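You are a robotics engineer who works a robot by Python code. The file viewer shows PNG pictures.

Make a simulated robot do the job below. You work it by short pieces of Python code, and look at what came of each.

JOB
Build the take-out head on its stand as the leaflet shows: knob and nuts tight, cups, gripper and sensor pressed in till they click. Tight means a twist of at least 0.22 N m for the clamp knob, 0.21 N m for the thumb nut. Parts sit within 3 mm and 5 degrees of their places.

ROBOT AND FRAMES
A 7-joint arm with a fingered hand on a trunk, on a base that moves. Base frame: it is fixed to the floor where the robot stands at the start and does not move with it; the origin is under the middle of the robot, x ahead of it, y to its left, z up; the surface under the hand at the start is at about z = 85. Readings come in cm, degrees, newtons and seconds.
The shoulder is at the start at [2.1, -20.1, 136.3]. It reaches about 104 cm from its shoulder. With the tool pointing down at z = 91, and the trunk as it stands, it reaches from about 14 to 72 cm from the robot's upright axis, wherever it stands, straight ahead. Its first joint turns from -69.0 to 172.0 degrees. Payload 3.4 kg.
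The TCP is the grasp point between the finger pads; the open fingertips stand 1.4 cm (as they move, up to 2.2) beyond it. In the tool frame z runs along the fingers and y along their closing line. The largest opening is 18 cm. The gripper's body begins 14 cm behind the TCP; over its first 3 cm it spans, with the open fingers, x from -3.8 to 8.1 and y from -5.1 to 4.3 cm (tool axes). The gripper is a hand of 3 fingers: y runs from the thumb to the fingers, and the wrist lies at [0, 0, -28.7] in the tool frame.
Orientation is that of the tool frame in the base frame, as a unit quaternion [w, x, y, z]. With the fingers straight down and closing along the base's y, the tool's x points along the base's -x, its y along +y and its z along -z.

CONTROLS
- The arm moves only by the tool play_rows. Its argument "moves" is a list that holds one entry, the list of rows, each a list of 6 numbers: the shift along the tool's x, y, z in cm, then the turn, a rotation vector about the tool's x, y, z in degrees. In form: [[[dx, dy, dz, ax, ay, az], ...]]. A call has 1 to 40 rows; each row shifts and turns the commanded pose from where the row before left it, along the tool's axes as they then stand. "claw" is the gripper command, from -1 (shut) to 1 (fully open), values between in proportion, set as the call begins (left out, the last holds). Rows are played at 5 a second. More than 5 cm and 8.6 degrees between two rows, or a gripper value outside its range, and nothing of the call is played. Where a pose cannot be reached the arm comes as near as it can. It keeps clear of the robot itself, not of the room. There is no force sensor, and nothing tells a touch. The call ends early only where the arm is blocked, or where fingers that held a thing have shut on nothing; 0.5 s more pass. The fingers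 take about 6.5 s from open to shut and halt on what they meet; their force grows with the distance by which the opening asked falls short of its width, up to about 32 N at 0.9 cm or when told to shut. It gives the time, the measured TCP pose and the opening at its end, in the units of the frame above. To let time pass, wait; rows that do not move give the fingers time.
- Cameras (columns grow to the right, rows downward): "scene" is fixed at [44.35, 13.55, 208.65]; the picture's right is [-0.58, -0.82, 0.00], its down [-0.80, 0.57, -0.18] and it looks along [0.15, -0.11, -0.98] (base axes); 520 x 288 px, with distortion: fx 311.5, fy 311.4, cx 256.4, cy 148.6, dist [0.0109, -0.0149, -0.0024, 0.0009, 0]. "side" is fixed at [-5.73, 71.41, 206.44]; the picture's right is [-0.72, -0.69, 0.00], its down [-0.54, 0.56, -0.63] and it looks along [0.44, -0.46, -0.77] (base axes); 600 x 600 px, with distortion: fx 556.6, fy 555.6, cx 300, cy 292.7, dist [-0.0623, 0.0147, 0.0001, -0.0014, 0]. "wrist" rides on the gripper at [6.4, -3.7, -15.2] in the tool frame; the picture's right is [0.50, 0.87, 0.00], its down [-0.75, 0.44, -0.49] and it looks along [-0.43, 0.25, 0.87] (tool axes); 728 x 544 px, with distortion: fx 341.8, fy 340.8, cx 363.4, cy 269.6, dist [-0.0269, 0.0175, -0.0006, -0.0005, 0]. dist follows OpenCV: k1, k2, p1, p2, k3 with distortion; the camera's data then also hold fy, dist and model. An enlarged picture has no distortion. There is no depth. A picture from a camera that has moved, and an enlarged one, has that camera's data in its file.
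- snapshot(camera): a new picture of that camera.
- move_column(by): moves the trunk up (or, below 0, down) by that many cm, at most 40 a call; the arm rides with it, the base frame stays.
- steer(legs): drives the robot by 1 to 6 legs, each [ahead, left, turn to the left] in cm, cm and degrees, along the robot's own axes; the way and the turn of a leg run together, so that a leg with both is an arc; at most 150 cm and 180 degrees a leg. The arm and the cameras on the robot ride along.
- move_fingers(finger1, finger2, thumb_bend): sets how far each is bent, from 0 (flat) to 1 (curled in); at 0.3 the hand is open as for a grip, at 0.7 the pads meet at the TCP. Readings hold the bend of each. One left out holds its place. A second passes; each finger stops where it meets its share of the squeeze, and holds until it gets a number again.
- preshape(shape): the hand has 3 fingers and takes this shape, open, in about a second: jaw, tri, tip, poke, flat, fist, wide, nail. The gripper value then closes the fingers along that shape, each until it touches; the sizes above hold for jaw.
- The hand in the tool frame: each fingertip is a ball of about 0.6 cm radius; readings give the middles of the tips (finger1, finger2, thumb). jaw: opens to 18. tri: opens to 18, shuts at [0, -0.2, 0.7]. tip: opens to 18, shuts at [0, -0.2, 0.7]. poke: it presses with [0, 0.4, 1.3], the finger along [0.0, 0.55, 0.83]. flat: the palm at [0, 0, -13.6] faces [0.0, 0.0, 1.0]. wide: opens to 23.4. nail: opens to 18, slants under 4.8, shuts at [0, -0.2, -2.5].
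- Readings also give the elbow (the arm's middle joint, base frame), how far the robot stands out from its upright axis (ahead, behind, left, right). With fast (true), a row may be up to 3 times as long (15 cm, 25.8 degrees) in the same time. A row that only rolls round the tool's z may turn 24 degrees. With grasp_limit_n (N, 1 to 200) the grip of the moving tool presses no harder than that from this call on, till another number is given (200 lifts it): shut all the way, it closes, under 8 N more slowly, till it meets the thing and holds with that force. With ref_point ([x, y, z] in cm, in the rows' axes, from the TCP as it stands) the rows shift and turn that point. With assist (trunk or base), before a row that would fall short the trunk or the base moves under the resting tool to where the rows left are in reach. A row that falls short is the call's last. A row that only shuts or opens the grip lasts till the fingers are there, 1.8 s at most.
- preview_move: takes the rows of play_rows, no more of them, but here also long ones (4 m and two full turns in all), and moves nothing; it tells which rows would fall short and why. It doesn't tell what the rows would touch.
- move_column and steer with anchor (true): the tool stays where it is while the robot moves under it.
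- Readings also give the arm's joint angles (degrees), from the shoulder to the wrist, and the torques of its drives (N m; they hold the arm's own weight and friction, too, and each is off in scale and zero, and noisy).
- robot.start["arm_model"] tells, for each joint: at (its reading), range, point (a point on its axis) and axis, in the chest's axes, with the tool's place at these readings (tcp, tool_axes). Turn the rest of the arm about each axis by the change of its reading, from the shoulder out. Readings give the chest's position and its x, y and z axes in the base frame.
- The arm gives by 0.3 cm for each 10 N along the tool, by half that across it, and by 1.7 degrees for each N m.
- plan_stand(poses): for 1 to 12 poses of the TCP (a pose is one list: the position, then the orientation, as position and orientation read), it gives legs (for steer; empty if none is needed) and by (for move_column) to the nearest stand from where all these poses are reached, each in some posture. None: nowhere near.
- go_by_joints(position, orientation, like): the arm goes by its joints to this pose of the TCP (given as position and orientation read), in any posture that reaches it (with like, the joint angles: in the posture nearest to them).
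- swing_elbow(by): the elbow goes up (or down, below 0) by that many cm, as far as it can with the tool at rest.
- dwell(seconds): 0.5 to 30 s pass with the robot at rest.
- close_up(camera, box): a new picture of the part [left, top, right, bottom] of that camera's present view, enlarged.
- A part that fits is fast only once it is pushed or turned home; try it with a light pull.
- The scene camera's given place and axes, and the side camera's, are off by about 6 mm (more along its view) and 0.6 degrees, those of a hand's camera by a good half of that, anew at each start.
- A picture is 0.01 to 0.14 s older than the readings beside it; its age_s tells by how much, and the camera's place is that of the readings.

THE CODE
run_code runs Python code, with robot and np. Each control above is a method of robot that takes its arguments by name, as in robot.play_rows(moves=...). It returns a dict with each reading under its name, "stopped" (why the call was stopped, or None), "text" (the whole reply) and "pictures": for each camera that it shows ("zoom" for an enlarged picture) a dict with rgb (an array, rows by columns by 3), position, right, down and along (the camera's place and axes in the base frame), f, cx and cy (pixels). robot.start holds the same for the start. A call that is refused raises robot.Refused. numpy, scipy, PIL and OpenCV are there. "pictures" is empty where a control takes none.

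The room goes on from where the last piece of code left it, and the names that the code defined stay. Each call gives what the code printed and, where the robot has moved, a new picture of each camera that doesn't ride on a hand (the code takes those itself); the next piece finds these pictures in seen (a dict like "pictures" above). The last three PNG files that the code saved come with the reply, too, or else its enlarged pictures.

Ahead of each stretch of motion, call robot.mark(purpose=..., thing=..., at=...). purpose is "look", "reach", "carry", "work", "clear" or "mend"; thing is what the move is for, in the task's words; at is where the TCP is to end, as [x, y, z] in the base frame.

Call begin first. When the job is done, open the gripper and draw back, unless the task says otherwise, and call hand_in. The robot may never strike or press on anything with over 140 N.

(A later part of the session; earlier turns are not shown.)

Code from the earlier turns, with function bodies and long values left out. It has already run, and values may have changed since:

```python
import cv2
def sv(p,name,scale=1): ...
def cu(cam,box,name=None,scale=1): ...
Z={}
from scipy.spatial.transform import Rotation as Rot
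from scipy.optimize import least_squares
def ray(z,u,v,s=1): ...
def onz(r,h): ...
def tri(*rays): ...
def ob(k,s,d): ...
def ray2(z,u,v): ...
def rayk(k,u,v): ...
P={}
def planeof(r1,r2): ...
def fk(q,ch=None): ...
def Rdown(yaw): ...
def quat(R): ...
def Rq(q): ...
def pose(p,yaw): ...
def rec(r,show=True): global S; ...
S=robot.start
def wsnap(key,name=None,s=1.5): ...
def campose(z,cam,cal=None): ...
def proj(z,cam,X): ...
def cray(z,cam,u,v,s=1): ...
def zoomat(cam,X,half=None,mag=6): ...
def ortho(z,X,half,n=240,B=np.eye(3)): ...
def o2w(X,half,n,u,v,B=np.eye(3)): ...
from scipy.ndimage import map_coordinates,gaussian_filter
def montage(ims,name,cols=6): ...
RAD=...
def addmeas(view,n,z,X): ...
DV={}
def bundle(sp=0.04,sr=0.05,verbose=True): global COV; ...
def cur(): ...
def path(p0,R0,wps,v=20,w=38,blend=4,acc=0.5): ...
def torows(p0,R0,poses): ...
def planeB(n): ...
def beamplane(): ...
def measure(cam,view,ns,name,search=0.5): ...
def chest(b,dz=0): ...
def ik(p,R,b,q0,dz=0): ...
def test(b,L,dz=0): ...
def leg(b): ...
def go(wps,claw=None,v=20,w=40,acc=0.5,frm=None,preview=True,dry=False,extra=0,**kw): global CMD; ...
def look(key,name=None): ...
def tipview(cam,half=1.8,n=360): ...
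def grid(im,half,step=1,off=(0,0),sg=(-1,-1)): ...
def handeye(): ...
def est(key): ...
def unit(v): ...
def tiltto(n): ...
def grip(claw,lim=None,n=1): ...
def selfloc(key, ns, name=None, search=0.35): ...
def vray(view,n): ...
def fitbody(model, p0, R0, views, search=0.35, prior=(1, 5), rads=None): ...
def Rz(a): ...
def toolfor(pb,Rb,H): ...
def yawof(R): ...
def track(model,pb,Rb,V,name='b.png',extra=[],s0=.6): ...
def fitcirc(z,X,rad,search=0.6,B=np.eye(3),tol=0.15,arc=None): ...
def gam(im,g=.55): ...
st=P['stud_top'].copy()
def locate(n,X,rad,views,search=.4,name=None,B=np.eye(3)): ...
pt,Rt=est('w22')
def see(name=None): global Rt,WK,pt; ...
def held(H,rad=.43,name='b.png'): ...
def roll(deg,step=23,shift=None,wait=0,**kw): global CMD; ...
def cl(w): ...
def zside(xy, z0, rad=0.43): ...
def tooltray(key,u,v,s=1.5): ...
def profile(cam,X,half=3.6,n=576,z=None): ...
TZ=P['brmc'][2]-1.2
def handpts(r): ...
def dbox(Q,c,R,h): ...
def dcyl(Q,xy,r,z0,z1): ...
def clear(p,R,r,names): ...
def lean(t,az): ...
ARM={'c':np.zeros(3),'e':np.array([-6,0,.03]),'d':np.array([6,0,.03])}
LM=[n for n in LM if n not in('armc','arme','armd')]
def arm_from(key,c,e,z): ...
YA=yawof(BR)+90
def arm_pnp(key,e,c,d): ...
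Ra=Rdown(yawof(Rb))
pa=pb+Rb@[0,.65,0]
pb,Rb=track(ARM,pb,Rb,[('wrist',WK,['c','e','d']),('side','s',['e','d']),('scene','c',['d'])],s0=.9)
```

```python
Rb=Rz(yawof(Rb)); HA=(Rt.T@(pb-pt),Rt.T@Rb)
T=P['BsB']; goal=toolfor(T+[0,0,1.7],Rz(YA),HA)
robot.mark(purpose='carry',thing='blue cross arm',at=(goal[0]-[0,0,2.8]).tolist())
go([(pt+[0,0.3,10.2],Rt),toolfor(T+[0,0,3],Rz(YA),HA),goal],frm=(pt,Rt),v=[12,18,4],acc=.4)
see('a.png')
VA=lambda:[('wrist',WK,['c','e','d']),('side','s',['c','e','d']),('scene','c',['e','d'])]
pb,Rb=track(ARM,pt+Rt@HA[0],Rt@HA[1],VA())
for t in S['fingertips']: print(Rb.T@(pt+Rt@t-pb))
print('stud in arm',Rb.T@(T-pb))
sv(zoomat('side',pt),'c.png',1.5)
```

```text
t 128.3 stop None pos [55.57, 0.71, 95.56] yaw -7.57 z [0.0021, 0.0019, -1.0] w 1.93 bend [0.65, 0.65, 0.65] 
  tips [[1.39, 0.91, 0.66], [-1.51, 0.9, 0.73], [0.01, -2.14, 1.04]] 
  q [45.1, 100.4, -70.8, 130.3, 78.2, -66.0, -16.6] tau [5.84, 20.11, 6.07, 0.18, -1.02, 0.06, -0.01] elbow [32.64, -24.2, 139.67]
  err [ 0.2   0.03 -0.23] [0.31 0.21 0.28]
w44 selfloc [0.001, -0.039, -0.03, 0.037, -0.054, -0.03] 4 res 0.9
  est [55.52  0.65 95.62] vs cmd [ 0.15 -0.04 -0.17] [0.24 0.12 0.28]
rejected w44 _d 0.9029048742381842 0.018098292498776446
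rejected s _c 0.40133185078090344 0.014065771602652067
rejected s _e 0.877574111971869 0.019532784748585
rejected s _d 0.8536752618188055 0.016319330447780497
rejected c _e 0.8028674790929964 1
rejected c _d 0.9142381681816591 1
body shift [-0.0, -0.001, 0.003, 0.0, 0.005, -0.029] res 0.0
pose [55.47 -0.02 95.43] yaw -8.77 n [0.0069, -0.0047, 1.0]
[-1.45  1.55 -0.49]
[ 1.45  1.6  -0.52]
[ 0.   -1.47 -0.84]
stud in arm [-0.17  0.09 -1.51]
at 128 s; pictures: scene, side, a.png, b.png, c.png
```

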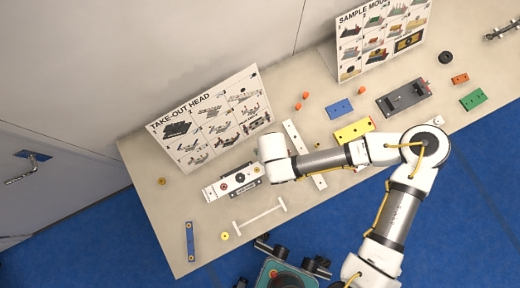

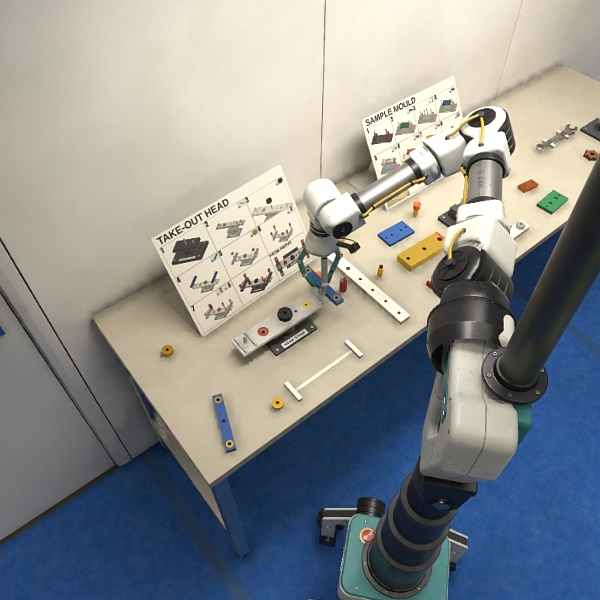

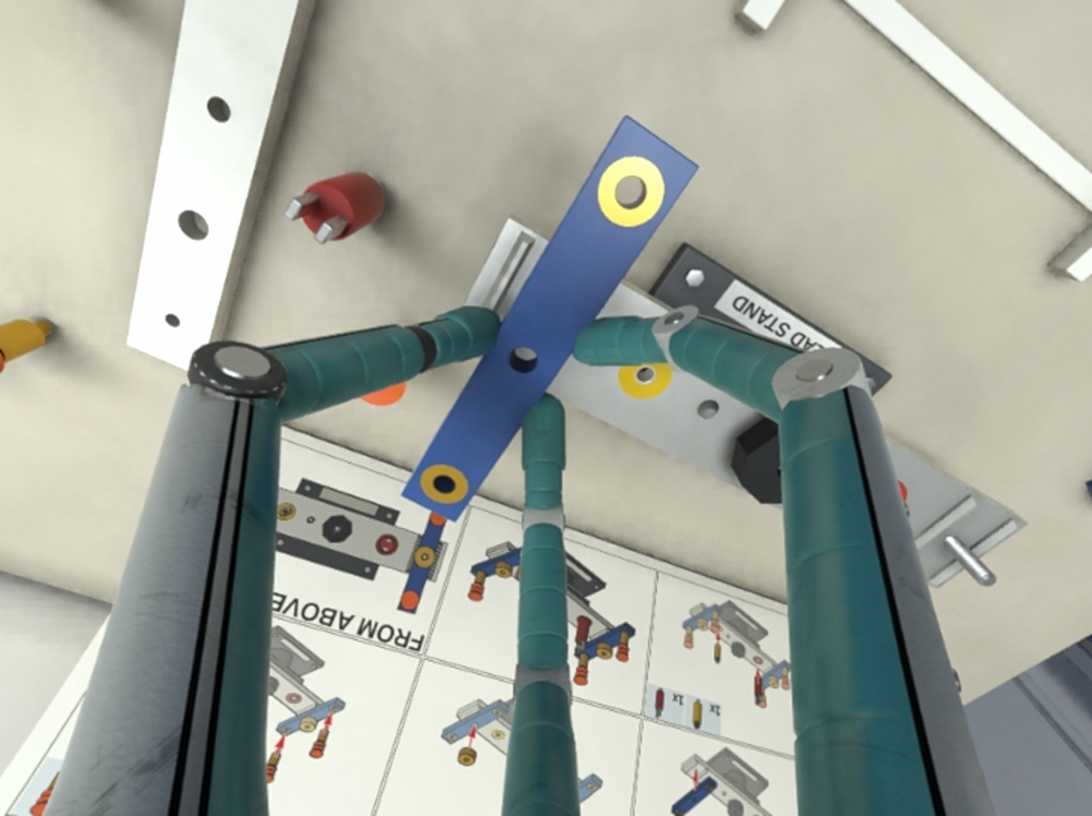

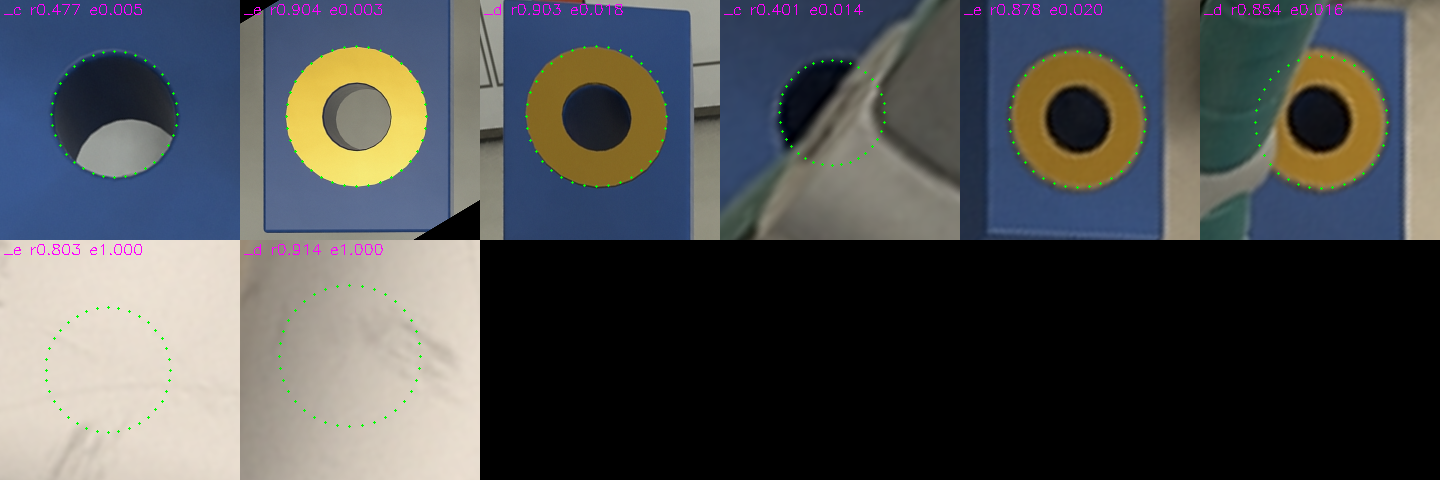

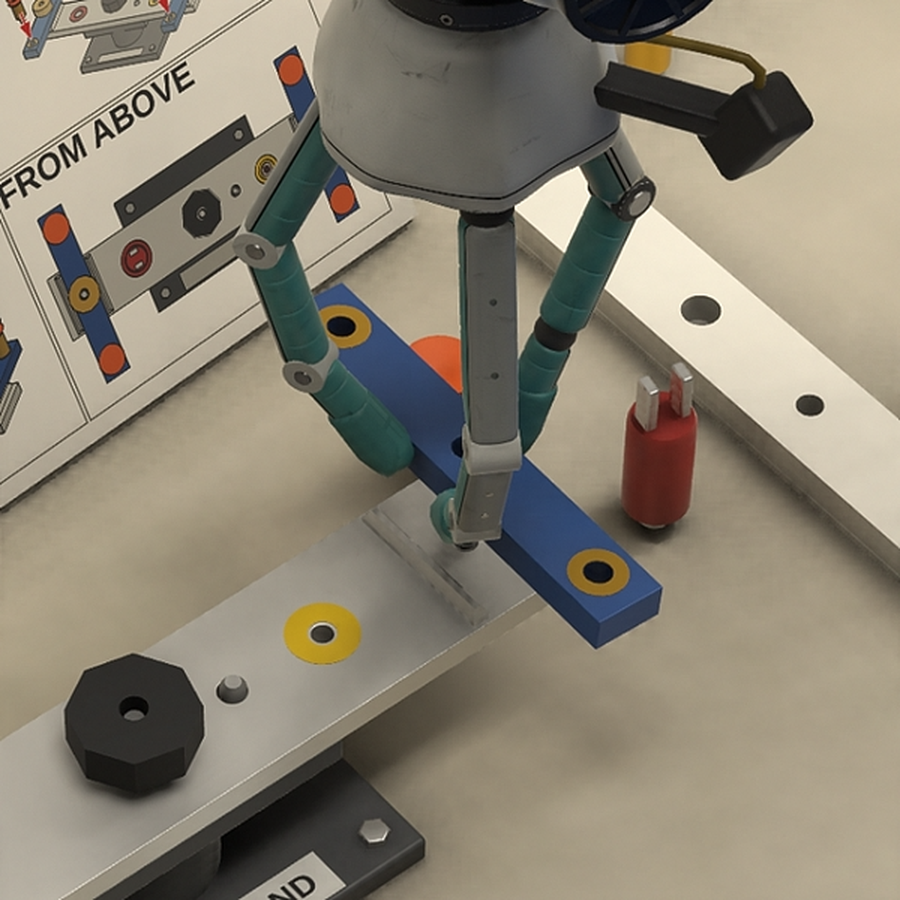

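```python
def edges(z,X,rad,B,w):
    f=gaussian_filter(z['rgb'].astype(np.float32),(1,1,0)); th=np.linspace(0,2*np.pi,60,endpoint=False); rs=rad+np.linspace(-w,w,61)
    D=np.outer(np.cos(th),B[:,0])+np.outer(np.sin(th),B[:,1]); Q=X+D[:,None,:]*rs[None,:,None]; uv=proj(z,z['cam'],Q)
    pr=np.stack([map_coordinates(f[...,j],[uv[...,1],uv[...,0]],order=3,mode='nearest') for j in range(3)],-1)
    g=np.linalg.norm(np.gradient(pr,axis=1),axis=2)/(2*w/60); j=g.argmax(1); gm=g.max(1); ok=(j>2)&(j<58)&(gm>60)
    return uv[np.arange(60),j][ok]
def fixz(z,key):
    # fold this view's own correction into the picture's camera data
    if z['cam']!='wrist': return z
    o,R=campose(z,None,DV.get(key,np.zeros(6))); return dict(z,position=o,right=R[:,0],down=R[:,1],along=R[:,2])
def fit6(model,rads,p,R,views,name='b.png',ws=(.22,.12,.07,.05),prior=(1,8)):
    zs=[]
    for cam,key,ns in views:
        for n in ns:
            z=zoomat(cam,p+R@model[n],rads[n]*1.5+.6)
            if z is not None: zs.append((n,fixz(z,key)))
    p0,R0=p.copy(),R.copy(); x=np.zeros(6)
    for w in ws:
        E=[]
        for n,z in zs:
            uv=edges(z,p+R@model[n],rads[n],R,w); o,Rc=campose(z,z['cam'])
            if len(uv)>=15: E.append((n,o,np.c_[(uv-[z['cx'],z['cy']])/z['f'],np.ones(len(uv))]@Rc.T,.006 if z['cam']=='wrist' else .012))
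        def f(x):
            Rr=Rot.from_rotvec(np.radians(x[3:])).as_matrix()@R0; out=[x[:3]/prior[0],x[3:]/prior[1]]
            for n,o,D,sg in E:
                c=p0+x[:3]+Rr@model[n]; t=((c-o)@Rr[:,2])/(D@Rr[:,2]); r=np.linalg.norm(o+D*t[:,None]-c,axis=1)-rads[n]
                m=np.median(r); out.append((r-(.85*m if len(r)>40 else 0))/sg)
            return np.concatenate(out)
        s=least_squares(f,x,loss='cauchy',f_scale=max(1,w/.03)); x=s.x; p=p0+x[:3]; R=Rot.from_rotvec(np.radians(x[3:])).as_matrix()@R0
    ims=[]
    for n,z in zs:
        h=rads[n]*1.5; im=gam(ortho(z,p+R@model[n],h,240,R),.8)
        for t in np.linspace(0,6.283,24,endpoint=False): cv2.circle(im,(int(round(119.5+80*np.cos(t))),int(round(119.5+80*np.sin(t)))),1,(0,255,0),-1)
        ims.append((z['cam']+' '+n,im))
    if name: montage(ims,name)
    print('fit6',p,'yaw %.2f'%yawof(R),'n',np.round(R[:,2],4).tolist(),'med',np.median(np.abs(s.fun)).round(2),[(e[0],len(e[2])) for e in E]); return p,R
pb,Rb=fit6(ARM,RAD,pb,Rb,[('wrist',WK,['e','d']),('side','s',['e','d'])])
for t in S['fingertips']: print(Rb.T@(pt+Rt@t-pb))
print('stud in arm',Rb.T@(T-pb))
```

```text
fit6 [55.47 -0.02 95.41] yaw -8.76 n [-0.0055, -0.0724, 0.9974] med 0.48 [('e', 60), ('d', 60), ('e', 60), ('d', 41)]
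[-1.45  1.51 -0.57]
[ 1.45  1.56 -0.62]
[-0.01 -1.53 -0.72]
stud in arm [-0.18 -0.02 -1.49]
at 128 s; pictures: b.png
```

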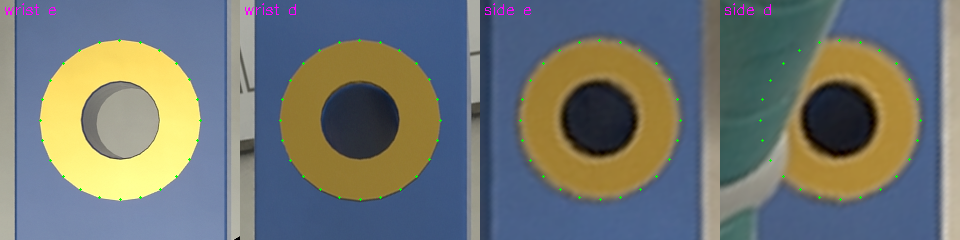

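```python
HA=(Rt.T@(pb-pt),Rt.T@Rb)
go([toolfor(T+[0,0,1.45],Rz(YA),HA),toolfor(np.r_[T[:2],93.0],Rz(YA),HA)],frm=(pt,Rt),v=[1,1.6],w=8,acc=.15)
see('a.png')
pb,Rb=fit6(ARM,RAD,pt+Rt@HA[0],Rt@HA[1],[('wrist',WK,['e','d']),('side','s',['e','d'])])
sv(zoomat('side',pt),'c.png',1.5)
```

```text
t 130.8 stop None pos [55.43, 0.86, 93.15] yaw -6.44 z [-0.0, -0.072, -0.9974] w 1.93 bend [0.65, 0.65, 0.65] 
  tips [[1.39, 0.91, 0.66], [-1.51, 0.9, 0.73], [0.01, -2.14, 1.04]] 
  q [42.8, 96.2, -71.3, 129.5, 72.7, -69.3, -13.3] tau [6.41, 20.44, 5.59, 0.36, -1.04, 0.0, -0.05] elbow [34.19, -23.12, 137.57]
  err [ 0.09  0.08 -0.01] [-0.01 -0.02 -0.03]
w45 selfloc [-0.126, -0.017, -0.006, 0.068, -0.14, -0.039] 6 res 2.3
  est [55.33  0.75 93.2 ] vs cmd [-0.02 -0.04  0.04] [-0.08  0.04 -0.15]
fit6 [55.28  0.06 93.04] yaw -7.78 n [0.0006, -0.0008, 1.0] med 0.28 [('e', 60), ('d', 60), ('e', 60), ('d', 55)]
at 131 s; pictures: scene, side, a.png, b.png, c.png
```

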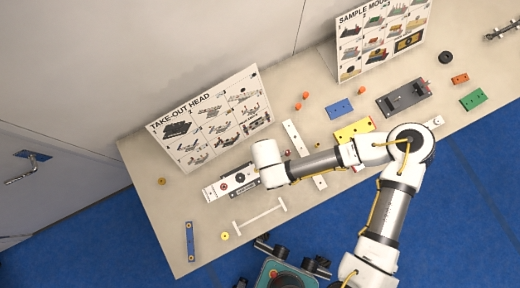

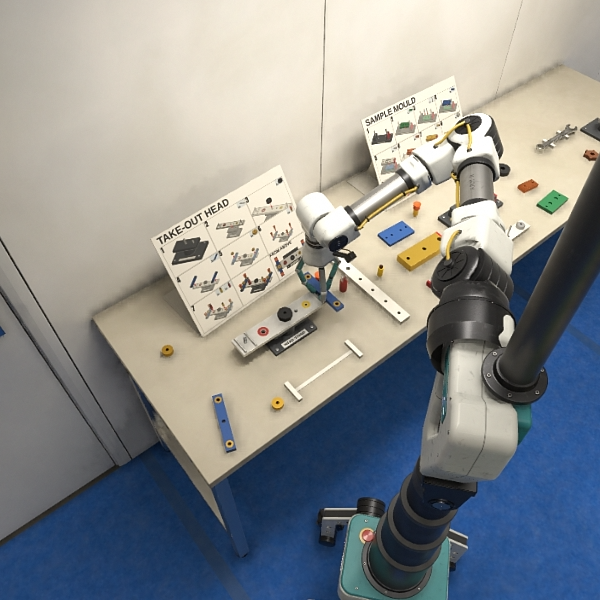

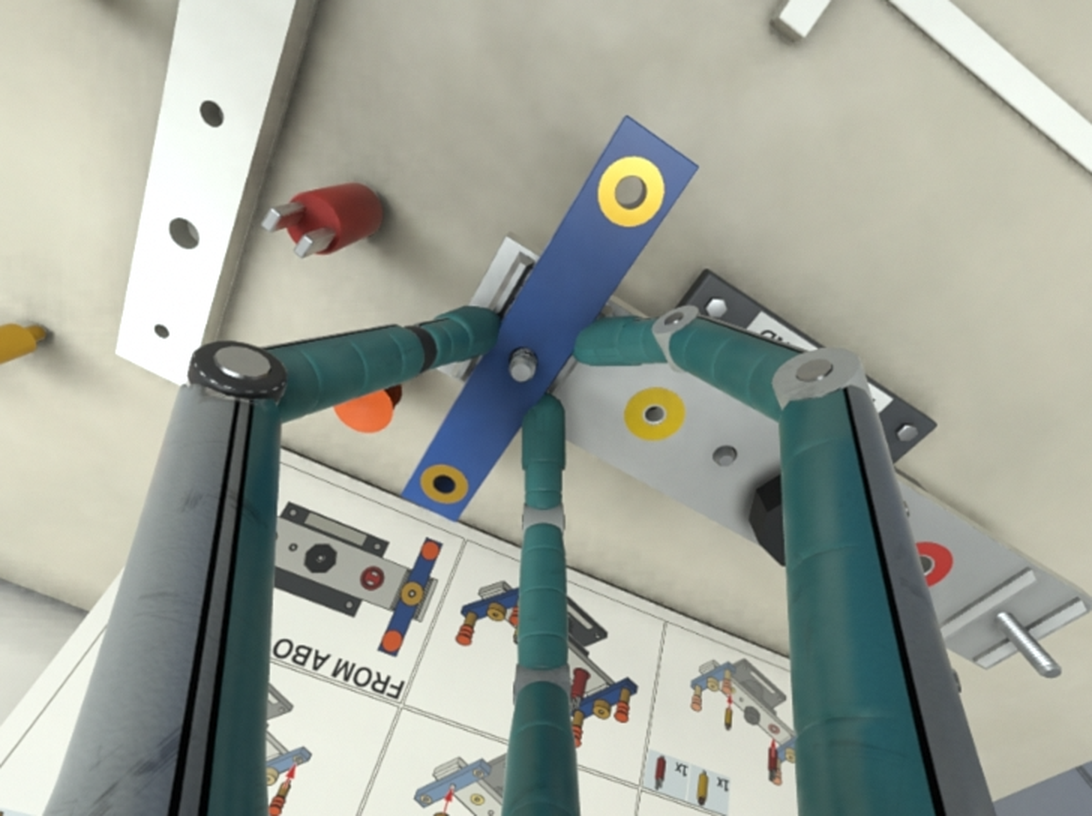

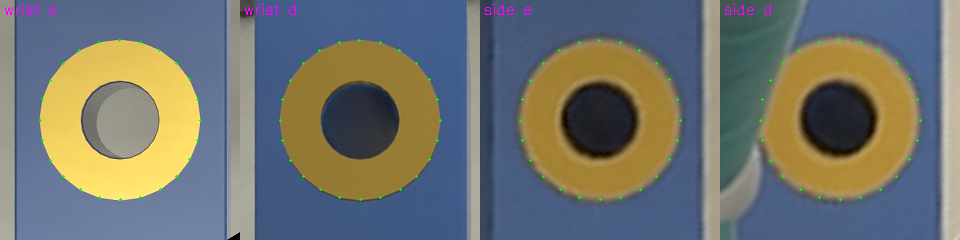

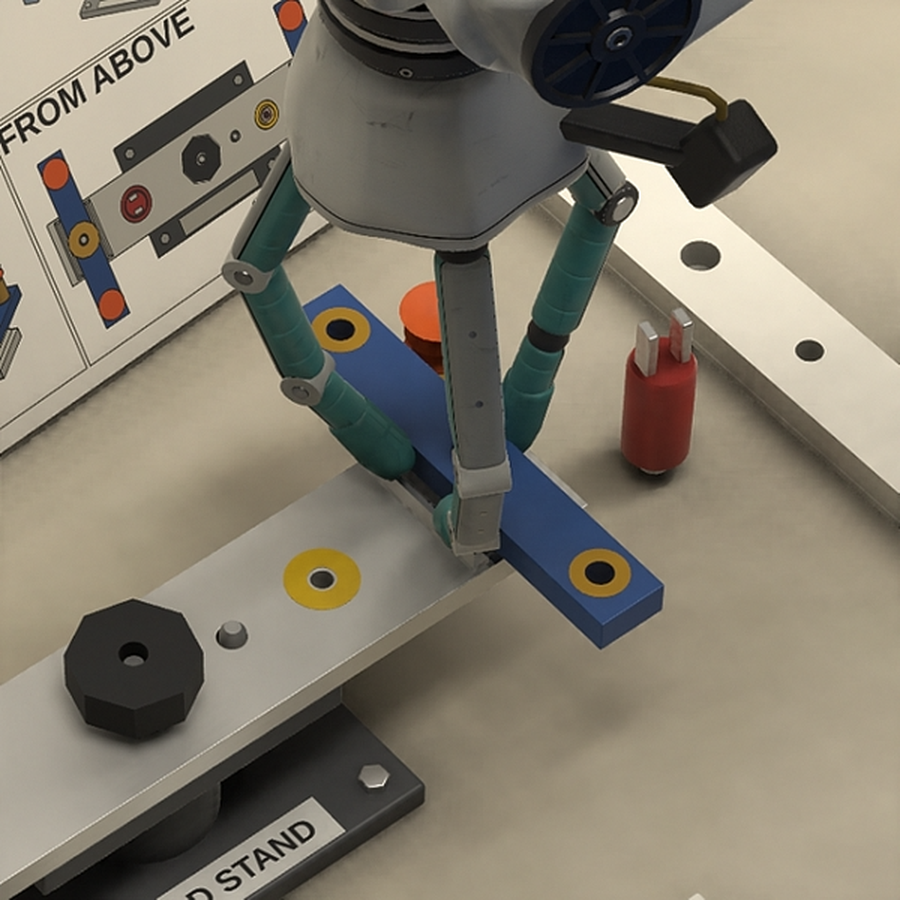

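```python
go([(pt+[.01,.03,-.25],Rt)],frm=(pt,Rt),v=1.2,acc=.15)
robot.mark(purpose='clear',thing='blue cross arm',at=(pt+[0,0,4]).tolist())
grip(cl(5.3)); see()
AYp,AYR=track(ARM,np.r_[T[:2],92.42],Rz(YA),[('wrist',WK,['e','d']),('side','s',['e','d'])])
sv(zoomat('side',pt),'c.png',1.5)
pb,Rb=track(ARM,P['brmc'],Rz(-28.25),[('scene','c',['c','e','d']),('side','s',['c','e','d'])],name='a.png')
```

```text
t 131.4 stop None pos [55.3, 0.83, 93.03] yaw -6.44 z [0.002, -0.0722, -0.9974] w 1.93 bend [0.65, 0.65, 0.65] 
  tips [[1.39, 0.91, 0.66], [-1.51, 0.9, 0.73], [0.01, -2.14, 1.04]] 
  q [42.6, 96.0, -71.5, 129.4, 72.3, -69.2, -13.1] tau [6.62, 18.98, 5.98, 0.68, -0.92, 0.0, 0.04] elbow [34.45, -23.12, 137.59]
  err [-0.04  0.05  0.08] [ 0.07 -0.17  0.13]
t 132.2 stop None pos [55.28, 0.86, 93.06] yaw -6.44 z [0.002, -0.0722, -0.9974] w 2.56 bend [0.64, 0.63, 0.64] 
  tips [[1.58, 1.13, 0.67], [-1.84, 1.13, 0.75], [0.02, -2.62, 0.99]] 
  q [42.6, 96.0, -71.4, 129.4, 72.4, -69.2, -13.1] tau [6.43, 19.05, 5.94, 0.63, -0.84, -0.03, 0.02] elbow [34.45, -23.12, 137.59]
w46 selfloc [0.02, 0.054, -0.007, 0.004, -0.023, 0.01] 6 res 1.0
  est [55.31  0.83 93.03] vs cmd [-0.03  0.06  0.08] [-0.01 -0.05 -0.01]
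body shift [0.001, -0.001, -0.001, -0.002, -0.008, 0.006] res 1.0
pose [55.24  0.06 92.4 ] yaw -7.24 n [-0.0001, 0.0, 1.0]
body shift [-0.001, 0.0, 0.001, -0.881, 0.457, -0.002] res 1.6
pose [48.48 41.79 86.42] yaw -28.20 n [0.0239, 0.0458, 0.9987]
at 132 s; pictures: scene, side, b.png, c.png, a.png
```

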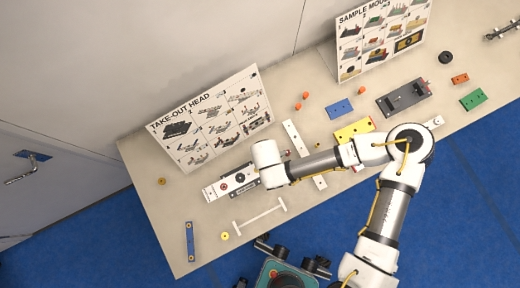

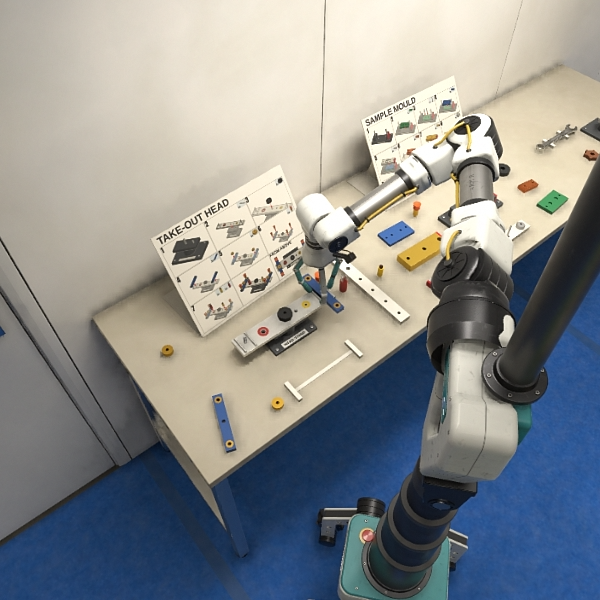

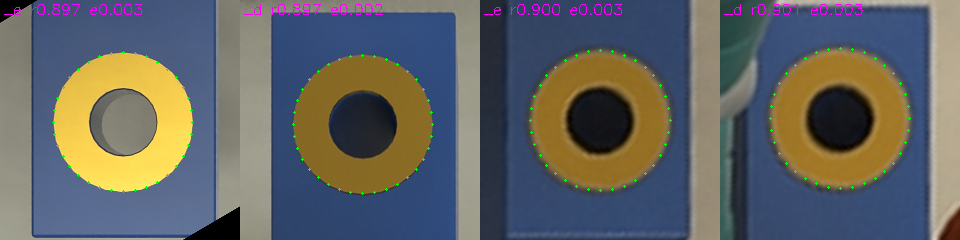

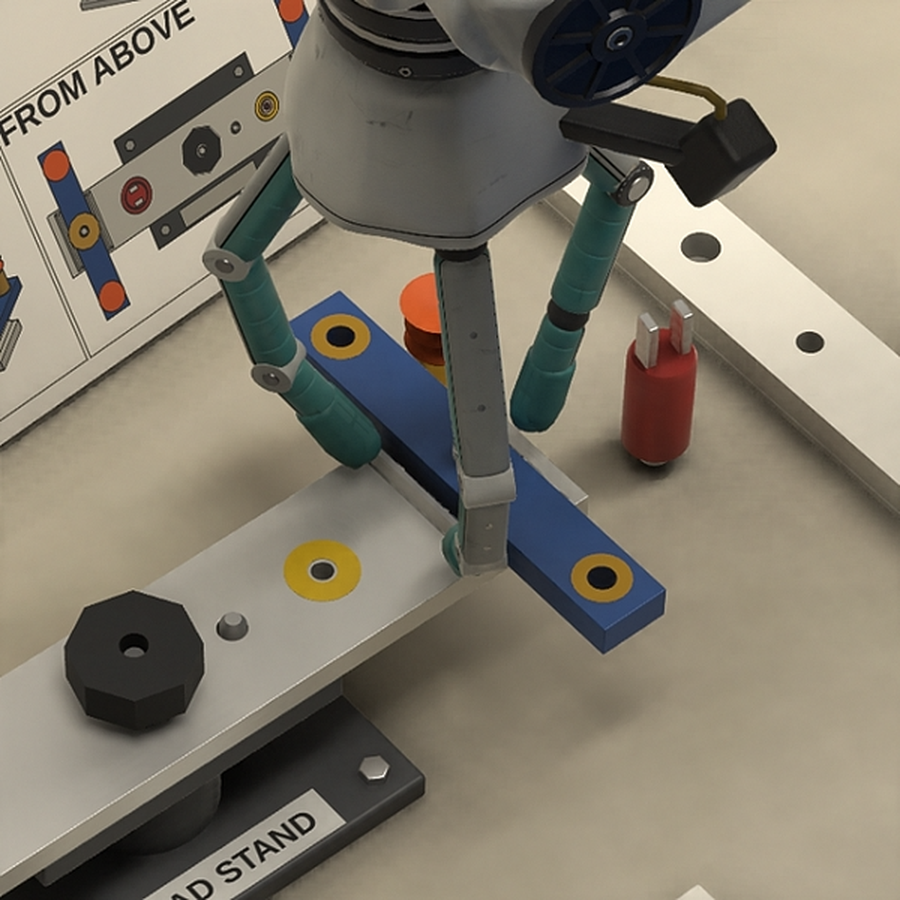

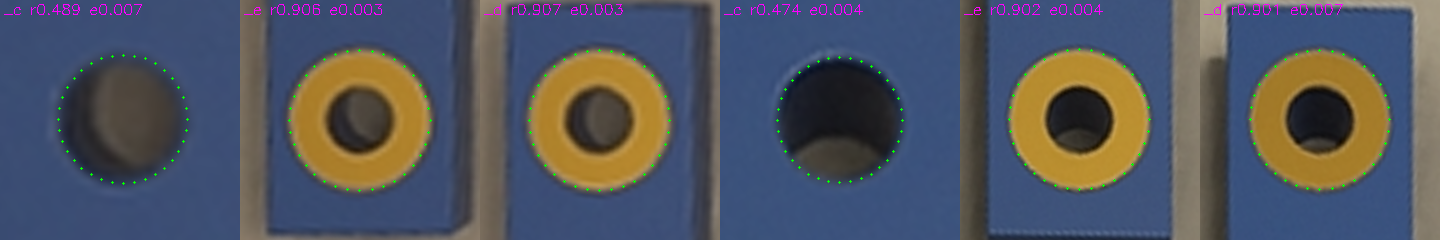

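```python
Rb=Rz(yawof(Rb)); Ra=Rdown(yawof(Rb)); pa=pb+Rb@[0,.68,0]; pa[2]=TZ+1.42
robot.mark(purpose='reach',thing='second blue cross arm',at=pa.tolist())
go([(pt+[0,0,4.2],Rt),([52,36,97],Ra),(pa+[0,0,6],Ra),(pa+[0,0,2.5],Ra)],frm=(pt,Rt),v=[10,21,18,8],acc=.4)
see()
pb,Rb=track(ARM,pb,Rb,[('wrist',WK,['c','e','d']),('side','s',['e','d'])]); Rb=Rz(yawof(Rb))
assert np.linalg.norm(pb-P['brmc'])<.3
LM=[n for n in LM if not n.startswith('brm')]
go([(pa,Ra)],frm=(pt,Rt),v=4,acc=.3)
r=rec(robot.move_fingers(finger1=0.65,finger2=0.65,thumb_bend=0.655))
see('a.png')
pb,Rb=fit6(ARM,RAD,pb,Rb,[('wrist',WK,['e','d']),('side','s',['e','d'])])
for t in S['fingertips']: print(Rb.T@(pt+Rt@t-pb))
```

```text
t 136.5 stop None pos [48.74, 42.44, 89.04] yaw -28.02 z [-0.0015, 0.0024, -1.0] w 5.37 bend [0.58, 0.58, 0.58] 
  tips [[2.92, 1.63, 0.64], [-2.82, 1.73, 0.82], [-0.02, -3.32, 0.71]] 
  q [52.5, 37.1, -74.0, 114.1, 59.7, -94.4, 41.5] tau [18.26, 3.75, 6.08, 2.66, -0.99, 0.09, 0.0] elbow [47.67, 5.81, 117.1]
  err [-0.06  0.05 -0.1 ] [0.14 0.08 0.18]
w47 selfloc [-0.056, -0.047, -0.12, 0.02, -0.022, -0.031] 5 res 2.0
  est [48.76 42.44 89.1 ] vs cmd [-0.04  0.05 -0.05] [0.   0.09 0.14]
rejected s _d 0.8861235430515669 0.011645589193972992
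body shift [-0.002, 0.0, 0.003, 0.514, -0.244, -0.007] res 0.5
pose [48.48 41.79 86.42] yaw -28.23 n [-0.0088, -0.0191, 0.9998]
t 138.0 stop None pos [48.9, 42.24, 86.65] yaw -28.02 z [-0.0015, 0.0024, -1.0] w 5.37 bend [0.58, 0.58, 0.58] 
  tips [[2.92, 1.63, 0.64], [-2.82, 1.73, 0.82], [-0.02, -3.32, 0.71]] 
  q [50.8, 36.7, -75.1, 111.8, 57.5, -92.0, 40.3] tau [18.09, 5.07, 6.02, 3.01, -1.01, 0.06, -0.04] elbow [46.91, 5.91, 115.97]
  err [ 0.1  -0.15  0.01] [0.14 0.08 0.18]
t 139.7 stop None pos [48.91, 42.26, 86.69] yaw -28.02 z [-0.0015, 0.0024, -1.0] w 1.97 bend [0.65, 0.65, 0.65] 
  tips [[1.49, 0.97, 0.74], [-1.34, 0.98, 0.64], [-0.05, -2.13, 0.92]] 
  q [50.8, 36.8, -75.1, 111.8, 57.5, -92.0, 40.3] tau [17.02, 5.55, 5.45, 2.71, -0.78, -0.03, -0.07] elbow [46.51, 5.6, 115.99]
w48 selfloc [0.053, -0.115, -0.099, 0.062, 0.027, -0.052] 2 res 1.9
  est [48.88 42.38 86.63] vs cmd [ 0.08 -0.01 -0.01] [0.03 0.16 0.1 ]
fit6 [48.49 41.84 86.5 ] yaw -27.94 n [-0.0226, -0.0436, 0.9988] med 0.39 [('e', 60), ('d', 60), ('e', 60)]
[-1.4   1.6  -0.68]
[ 1.43  1.61 -0.59]
[ 0.13 -1.51 -0.71]
at 140 s; pictures: scene, side, a.png, b.png
```

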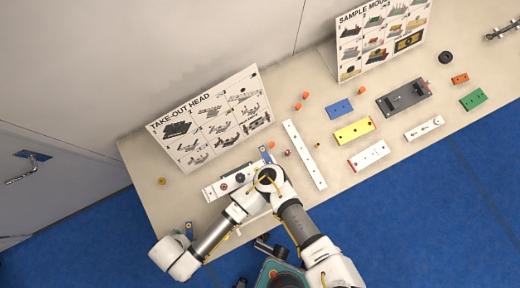

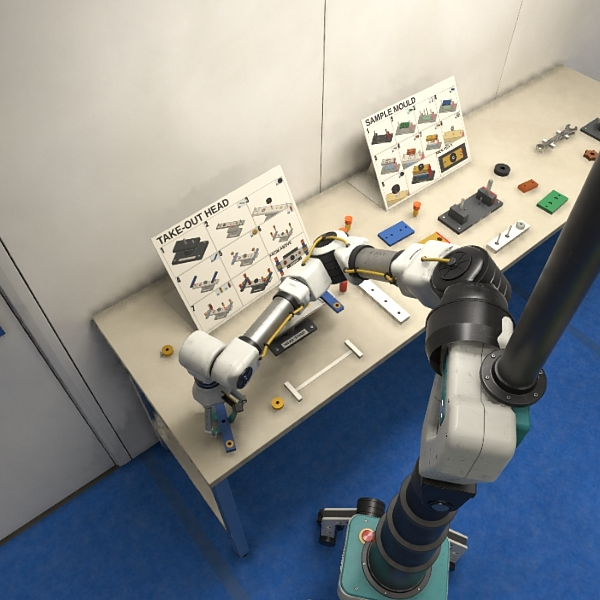

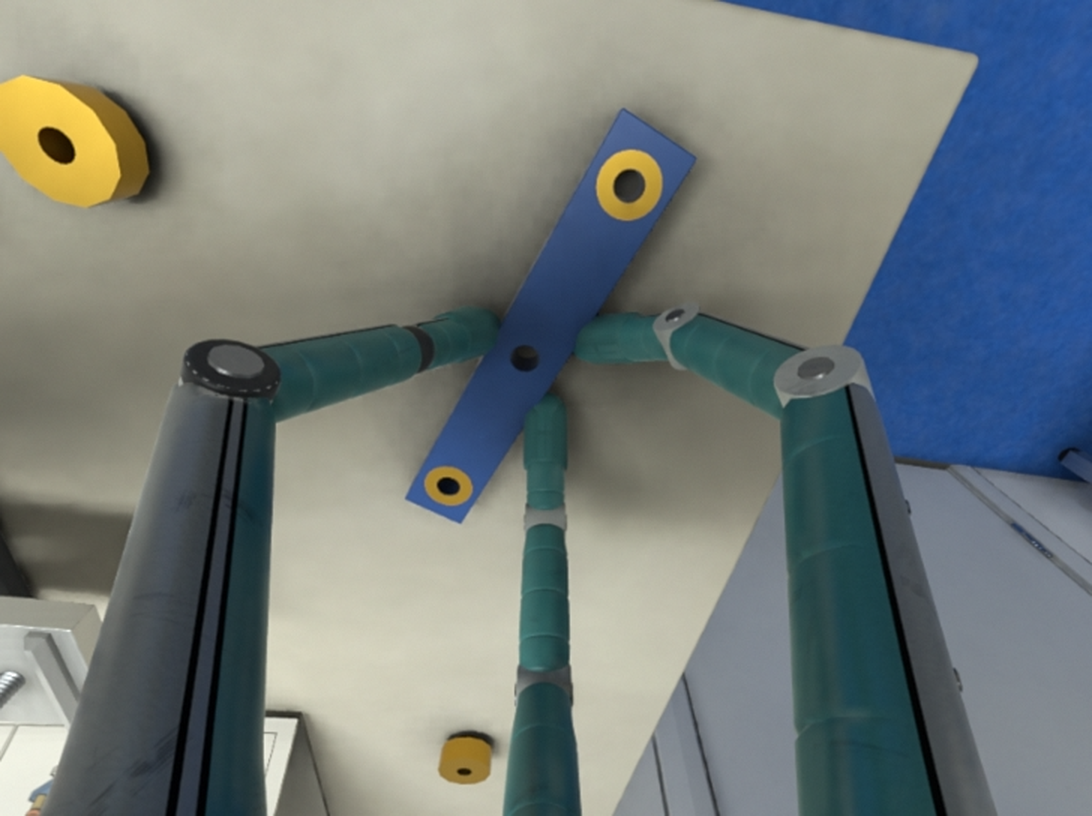

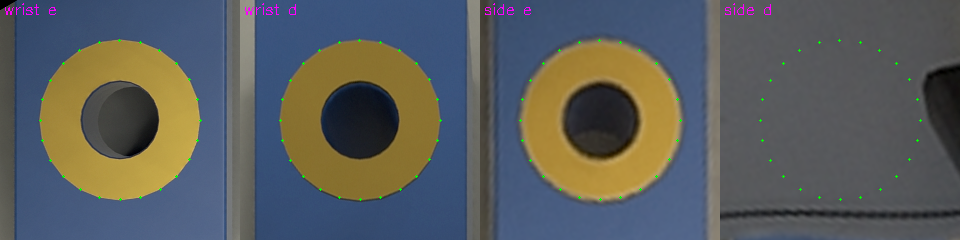

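```python
HA=(Rt.T@(pb-pt),Rt.T@Rb)
T=P['BsA']; goal=toolfor(T+[0,0,1.75],Rz(YA),HA)
robot.mark(purpose='carry',thing='second blue cross arm',at=(goal[0]-[0,0,2.8]).tolist())
go([(pt+[1,-1.5,7],Rt),toolfor(T+[-2,4,3.4],Rz(YA-3),HA),toolfor(T+[0,0,2.8],Rz(YA),HA),goal],frm=(pt,Rt),v=[14,18,12,4],acc=.4)
see('a.png')
pb,Rb=fit6(ARM,RAD,pt+Rt@HA[0],Rt@HA[1],[('wrist',WK,['e','d']),('side','s',['e','d'])])
for t in S['fingertips']: print(Rb.T@(pt+Rt@t-pb))
print('stud in arm',Rb.T@(T-pb))
```

```text
t 143.2 stop None pos [58.81, 25.45, 95.88] yaw -8.03 z [-0.0055, -0.0497, -0.9987] w 1.97 bend [0.65, 0.65, 0.65] 
  tips [[1.58, 0.92, 0.69], [-1.5, 0.92, 0.65], [-0.05, -2.13, 0.92]] 
  q [56.0, 60.2, -67.2, 118.9, 72.0, -94.3, 5.1] tau [17.31, 9.44, 6.77, 1.56, -0.93, -0.08, 0.05] elbow [46.83, -7.62, 124.96]
  err [ 0.02 -0.08  0.14] [-0.03 -0.2  -0.26]
w49 selfloc [0.022, 0.019, -0.007, -0.016, 0.008, 0.008] 2 res 0.4
  est [58.7  25.52 95.86] vs cmd [-0.09 -0.01  0.13] [-0.15 -0.14 -0.22]
fit6 [58.5  24.84 95.72] yaw -7.26 n [-0.0183, -0.0165, 0.9997] med 0.25 [('e', 60), ('d', 60), ('e', 60), ('d', 42)]
[-1.47  1.6  -0.6 ]
[ 1.61  1.56 -0.61]
[ 0.12 -1.48 -0.64]
stud in arm [ 0.08  0.02 -1.84]
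at 143 s; pictures: scene, side, a.png, b.png
```

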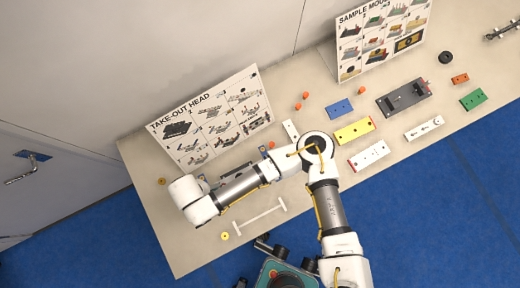

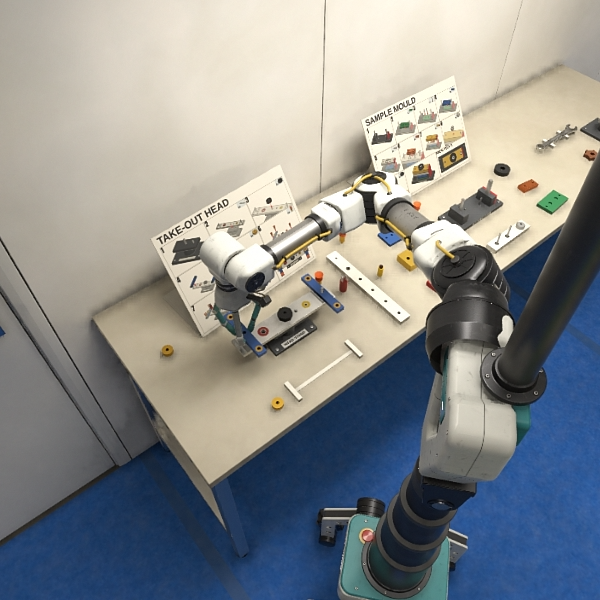

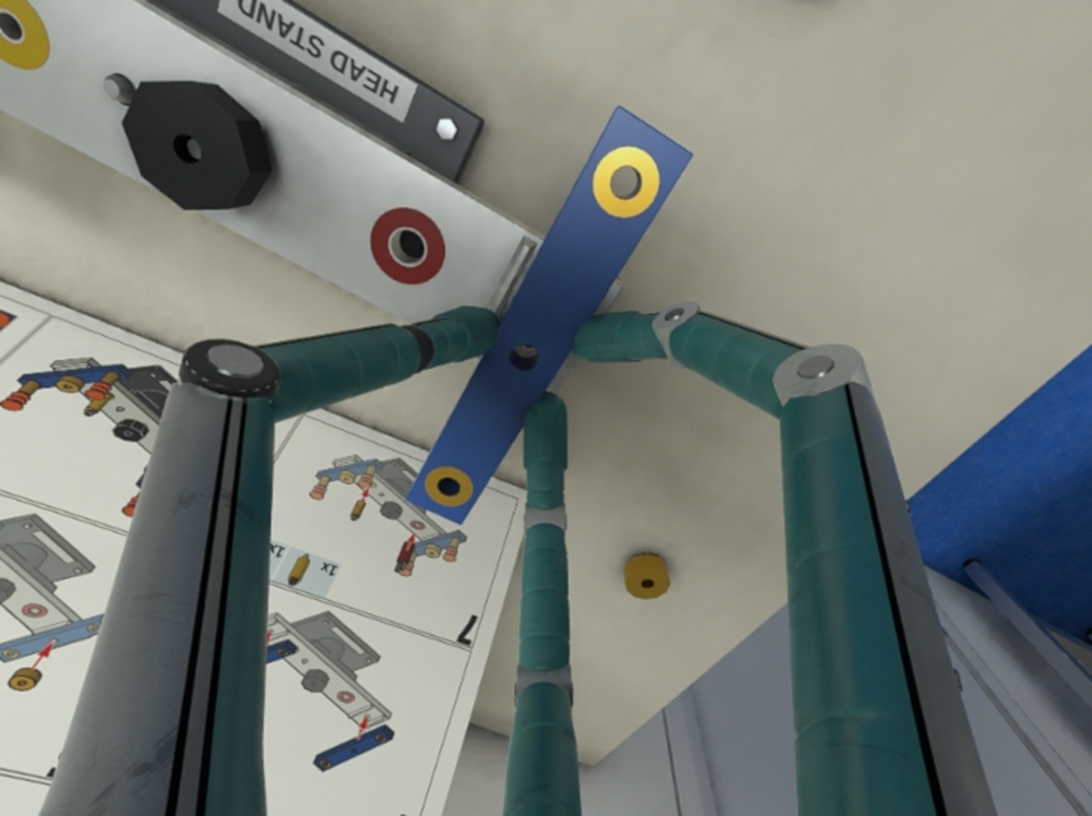

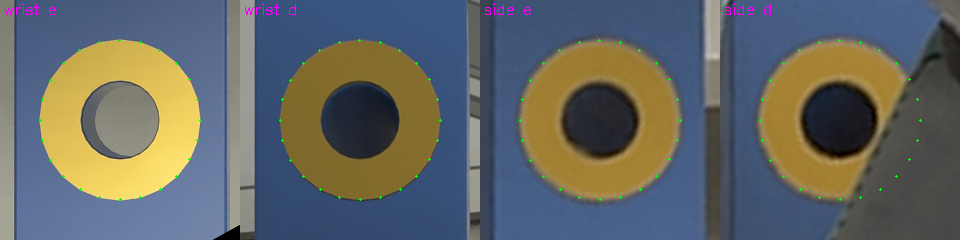

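```python
HA=(Rt.T@(pb-pt),Rt.T@Rb)
go([toolfor(T+[0,0,1.45],Rz(YA),HA),toolfor(np.r_[T[:2],92.75],Rz(YA),HA)],frm=(pt,Rt),v=[1,1.8],w=8,acc=.15)
see()
pb,Rb=fit6(ARM,RAD,pt+Rt@HA[0],Rt@HA[1],[('wrist',WK,['e','d']),('side','s',['e','d'])])
if pb[2]<93.05 and Rb[2,2]>.998:
    robot.mark(purpose='clear',thing='second blue cross arm',at=(pt+[0,0,4]).tolist())
    grip(cl(4.6),n=3); see()
    ARp,ARR=track(ARM,np.r_[T[:2],92.42],Rz(YA),[('wrist',WK,['e','d']),('side','s',['e','d'])])
sv(zoomat('side',pt),'c.png',1.5)
P['K']=np.r_[st[:2],93.33];RAD['K']=.43; LM.append('K'); RAD['nut1']=RAD['nut2']=.43
montage([('top',grid(ortho(zoomat('scene',P['nut2']),P['nut2'],2,576),2,.5)),('nut2',profile('side',P['nut2']-[0,0,.8],2.5)),('nut1',profile('wrist',P['nut1']-[0,0,.8],2.5))],'a.png')
```

```text
t 145.9 stop None pos [58.95, 25.39, 93.1] yaw -7.90 z [-0.0185, -0.0648, -0.9977] w 2.12 bend [0.64, 0.65, 0.64] 
  tips [[1.59, 1.11, 0.8], [-1.46, 1.02, 0.8], [0.0, -2.14, 0.8]] 
  q [54.1, 58.7, -68.5, 116.1, 70.0, -92.7, 4.0] tau [14.98, 9.48, 5.63, 1.43, -0.82, 0.3, 0.03] elbow [46.68, -7.36, 124.01]
  err [ 0.13 -0.18  0.22] [ 0.2  -0.36  0.42]
w50 selfloc [0.022, -0.074, 0.061, 0.049, 0.096, -0.085] 3 res 1.6
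  est [58.79 25.48 93.02] vs cmd [-0.03 -0.09  0.15] [ 0.21 -0.42  0.34]
fit6 [58.59 24.92 92.92] yaw -8.14 n [0.0181, 0.0683, 0.9975] med 0.29 [('e', 60), ('d', 60), ('e', 60), ('d', 36)]
at 146 s; pictures: scene, side, b.png, c.png, a.png
```

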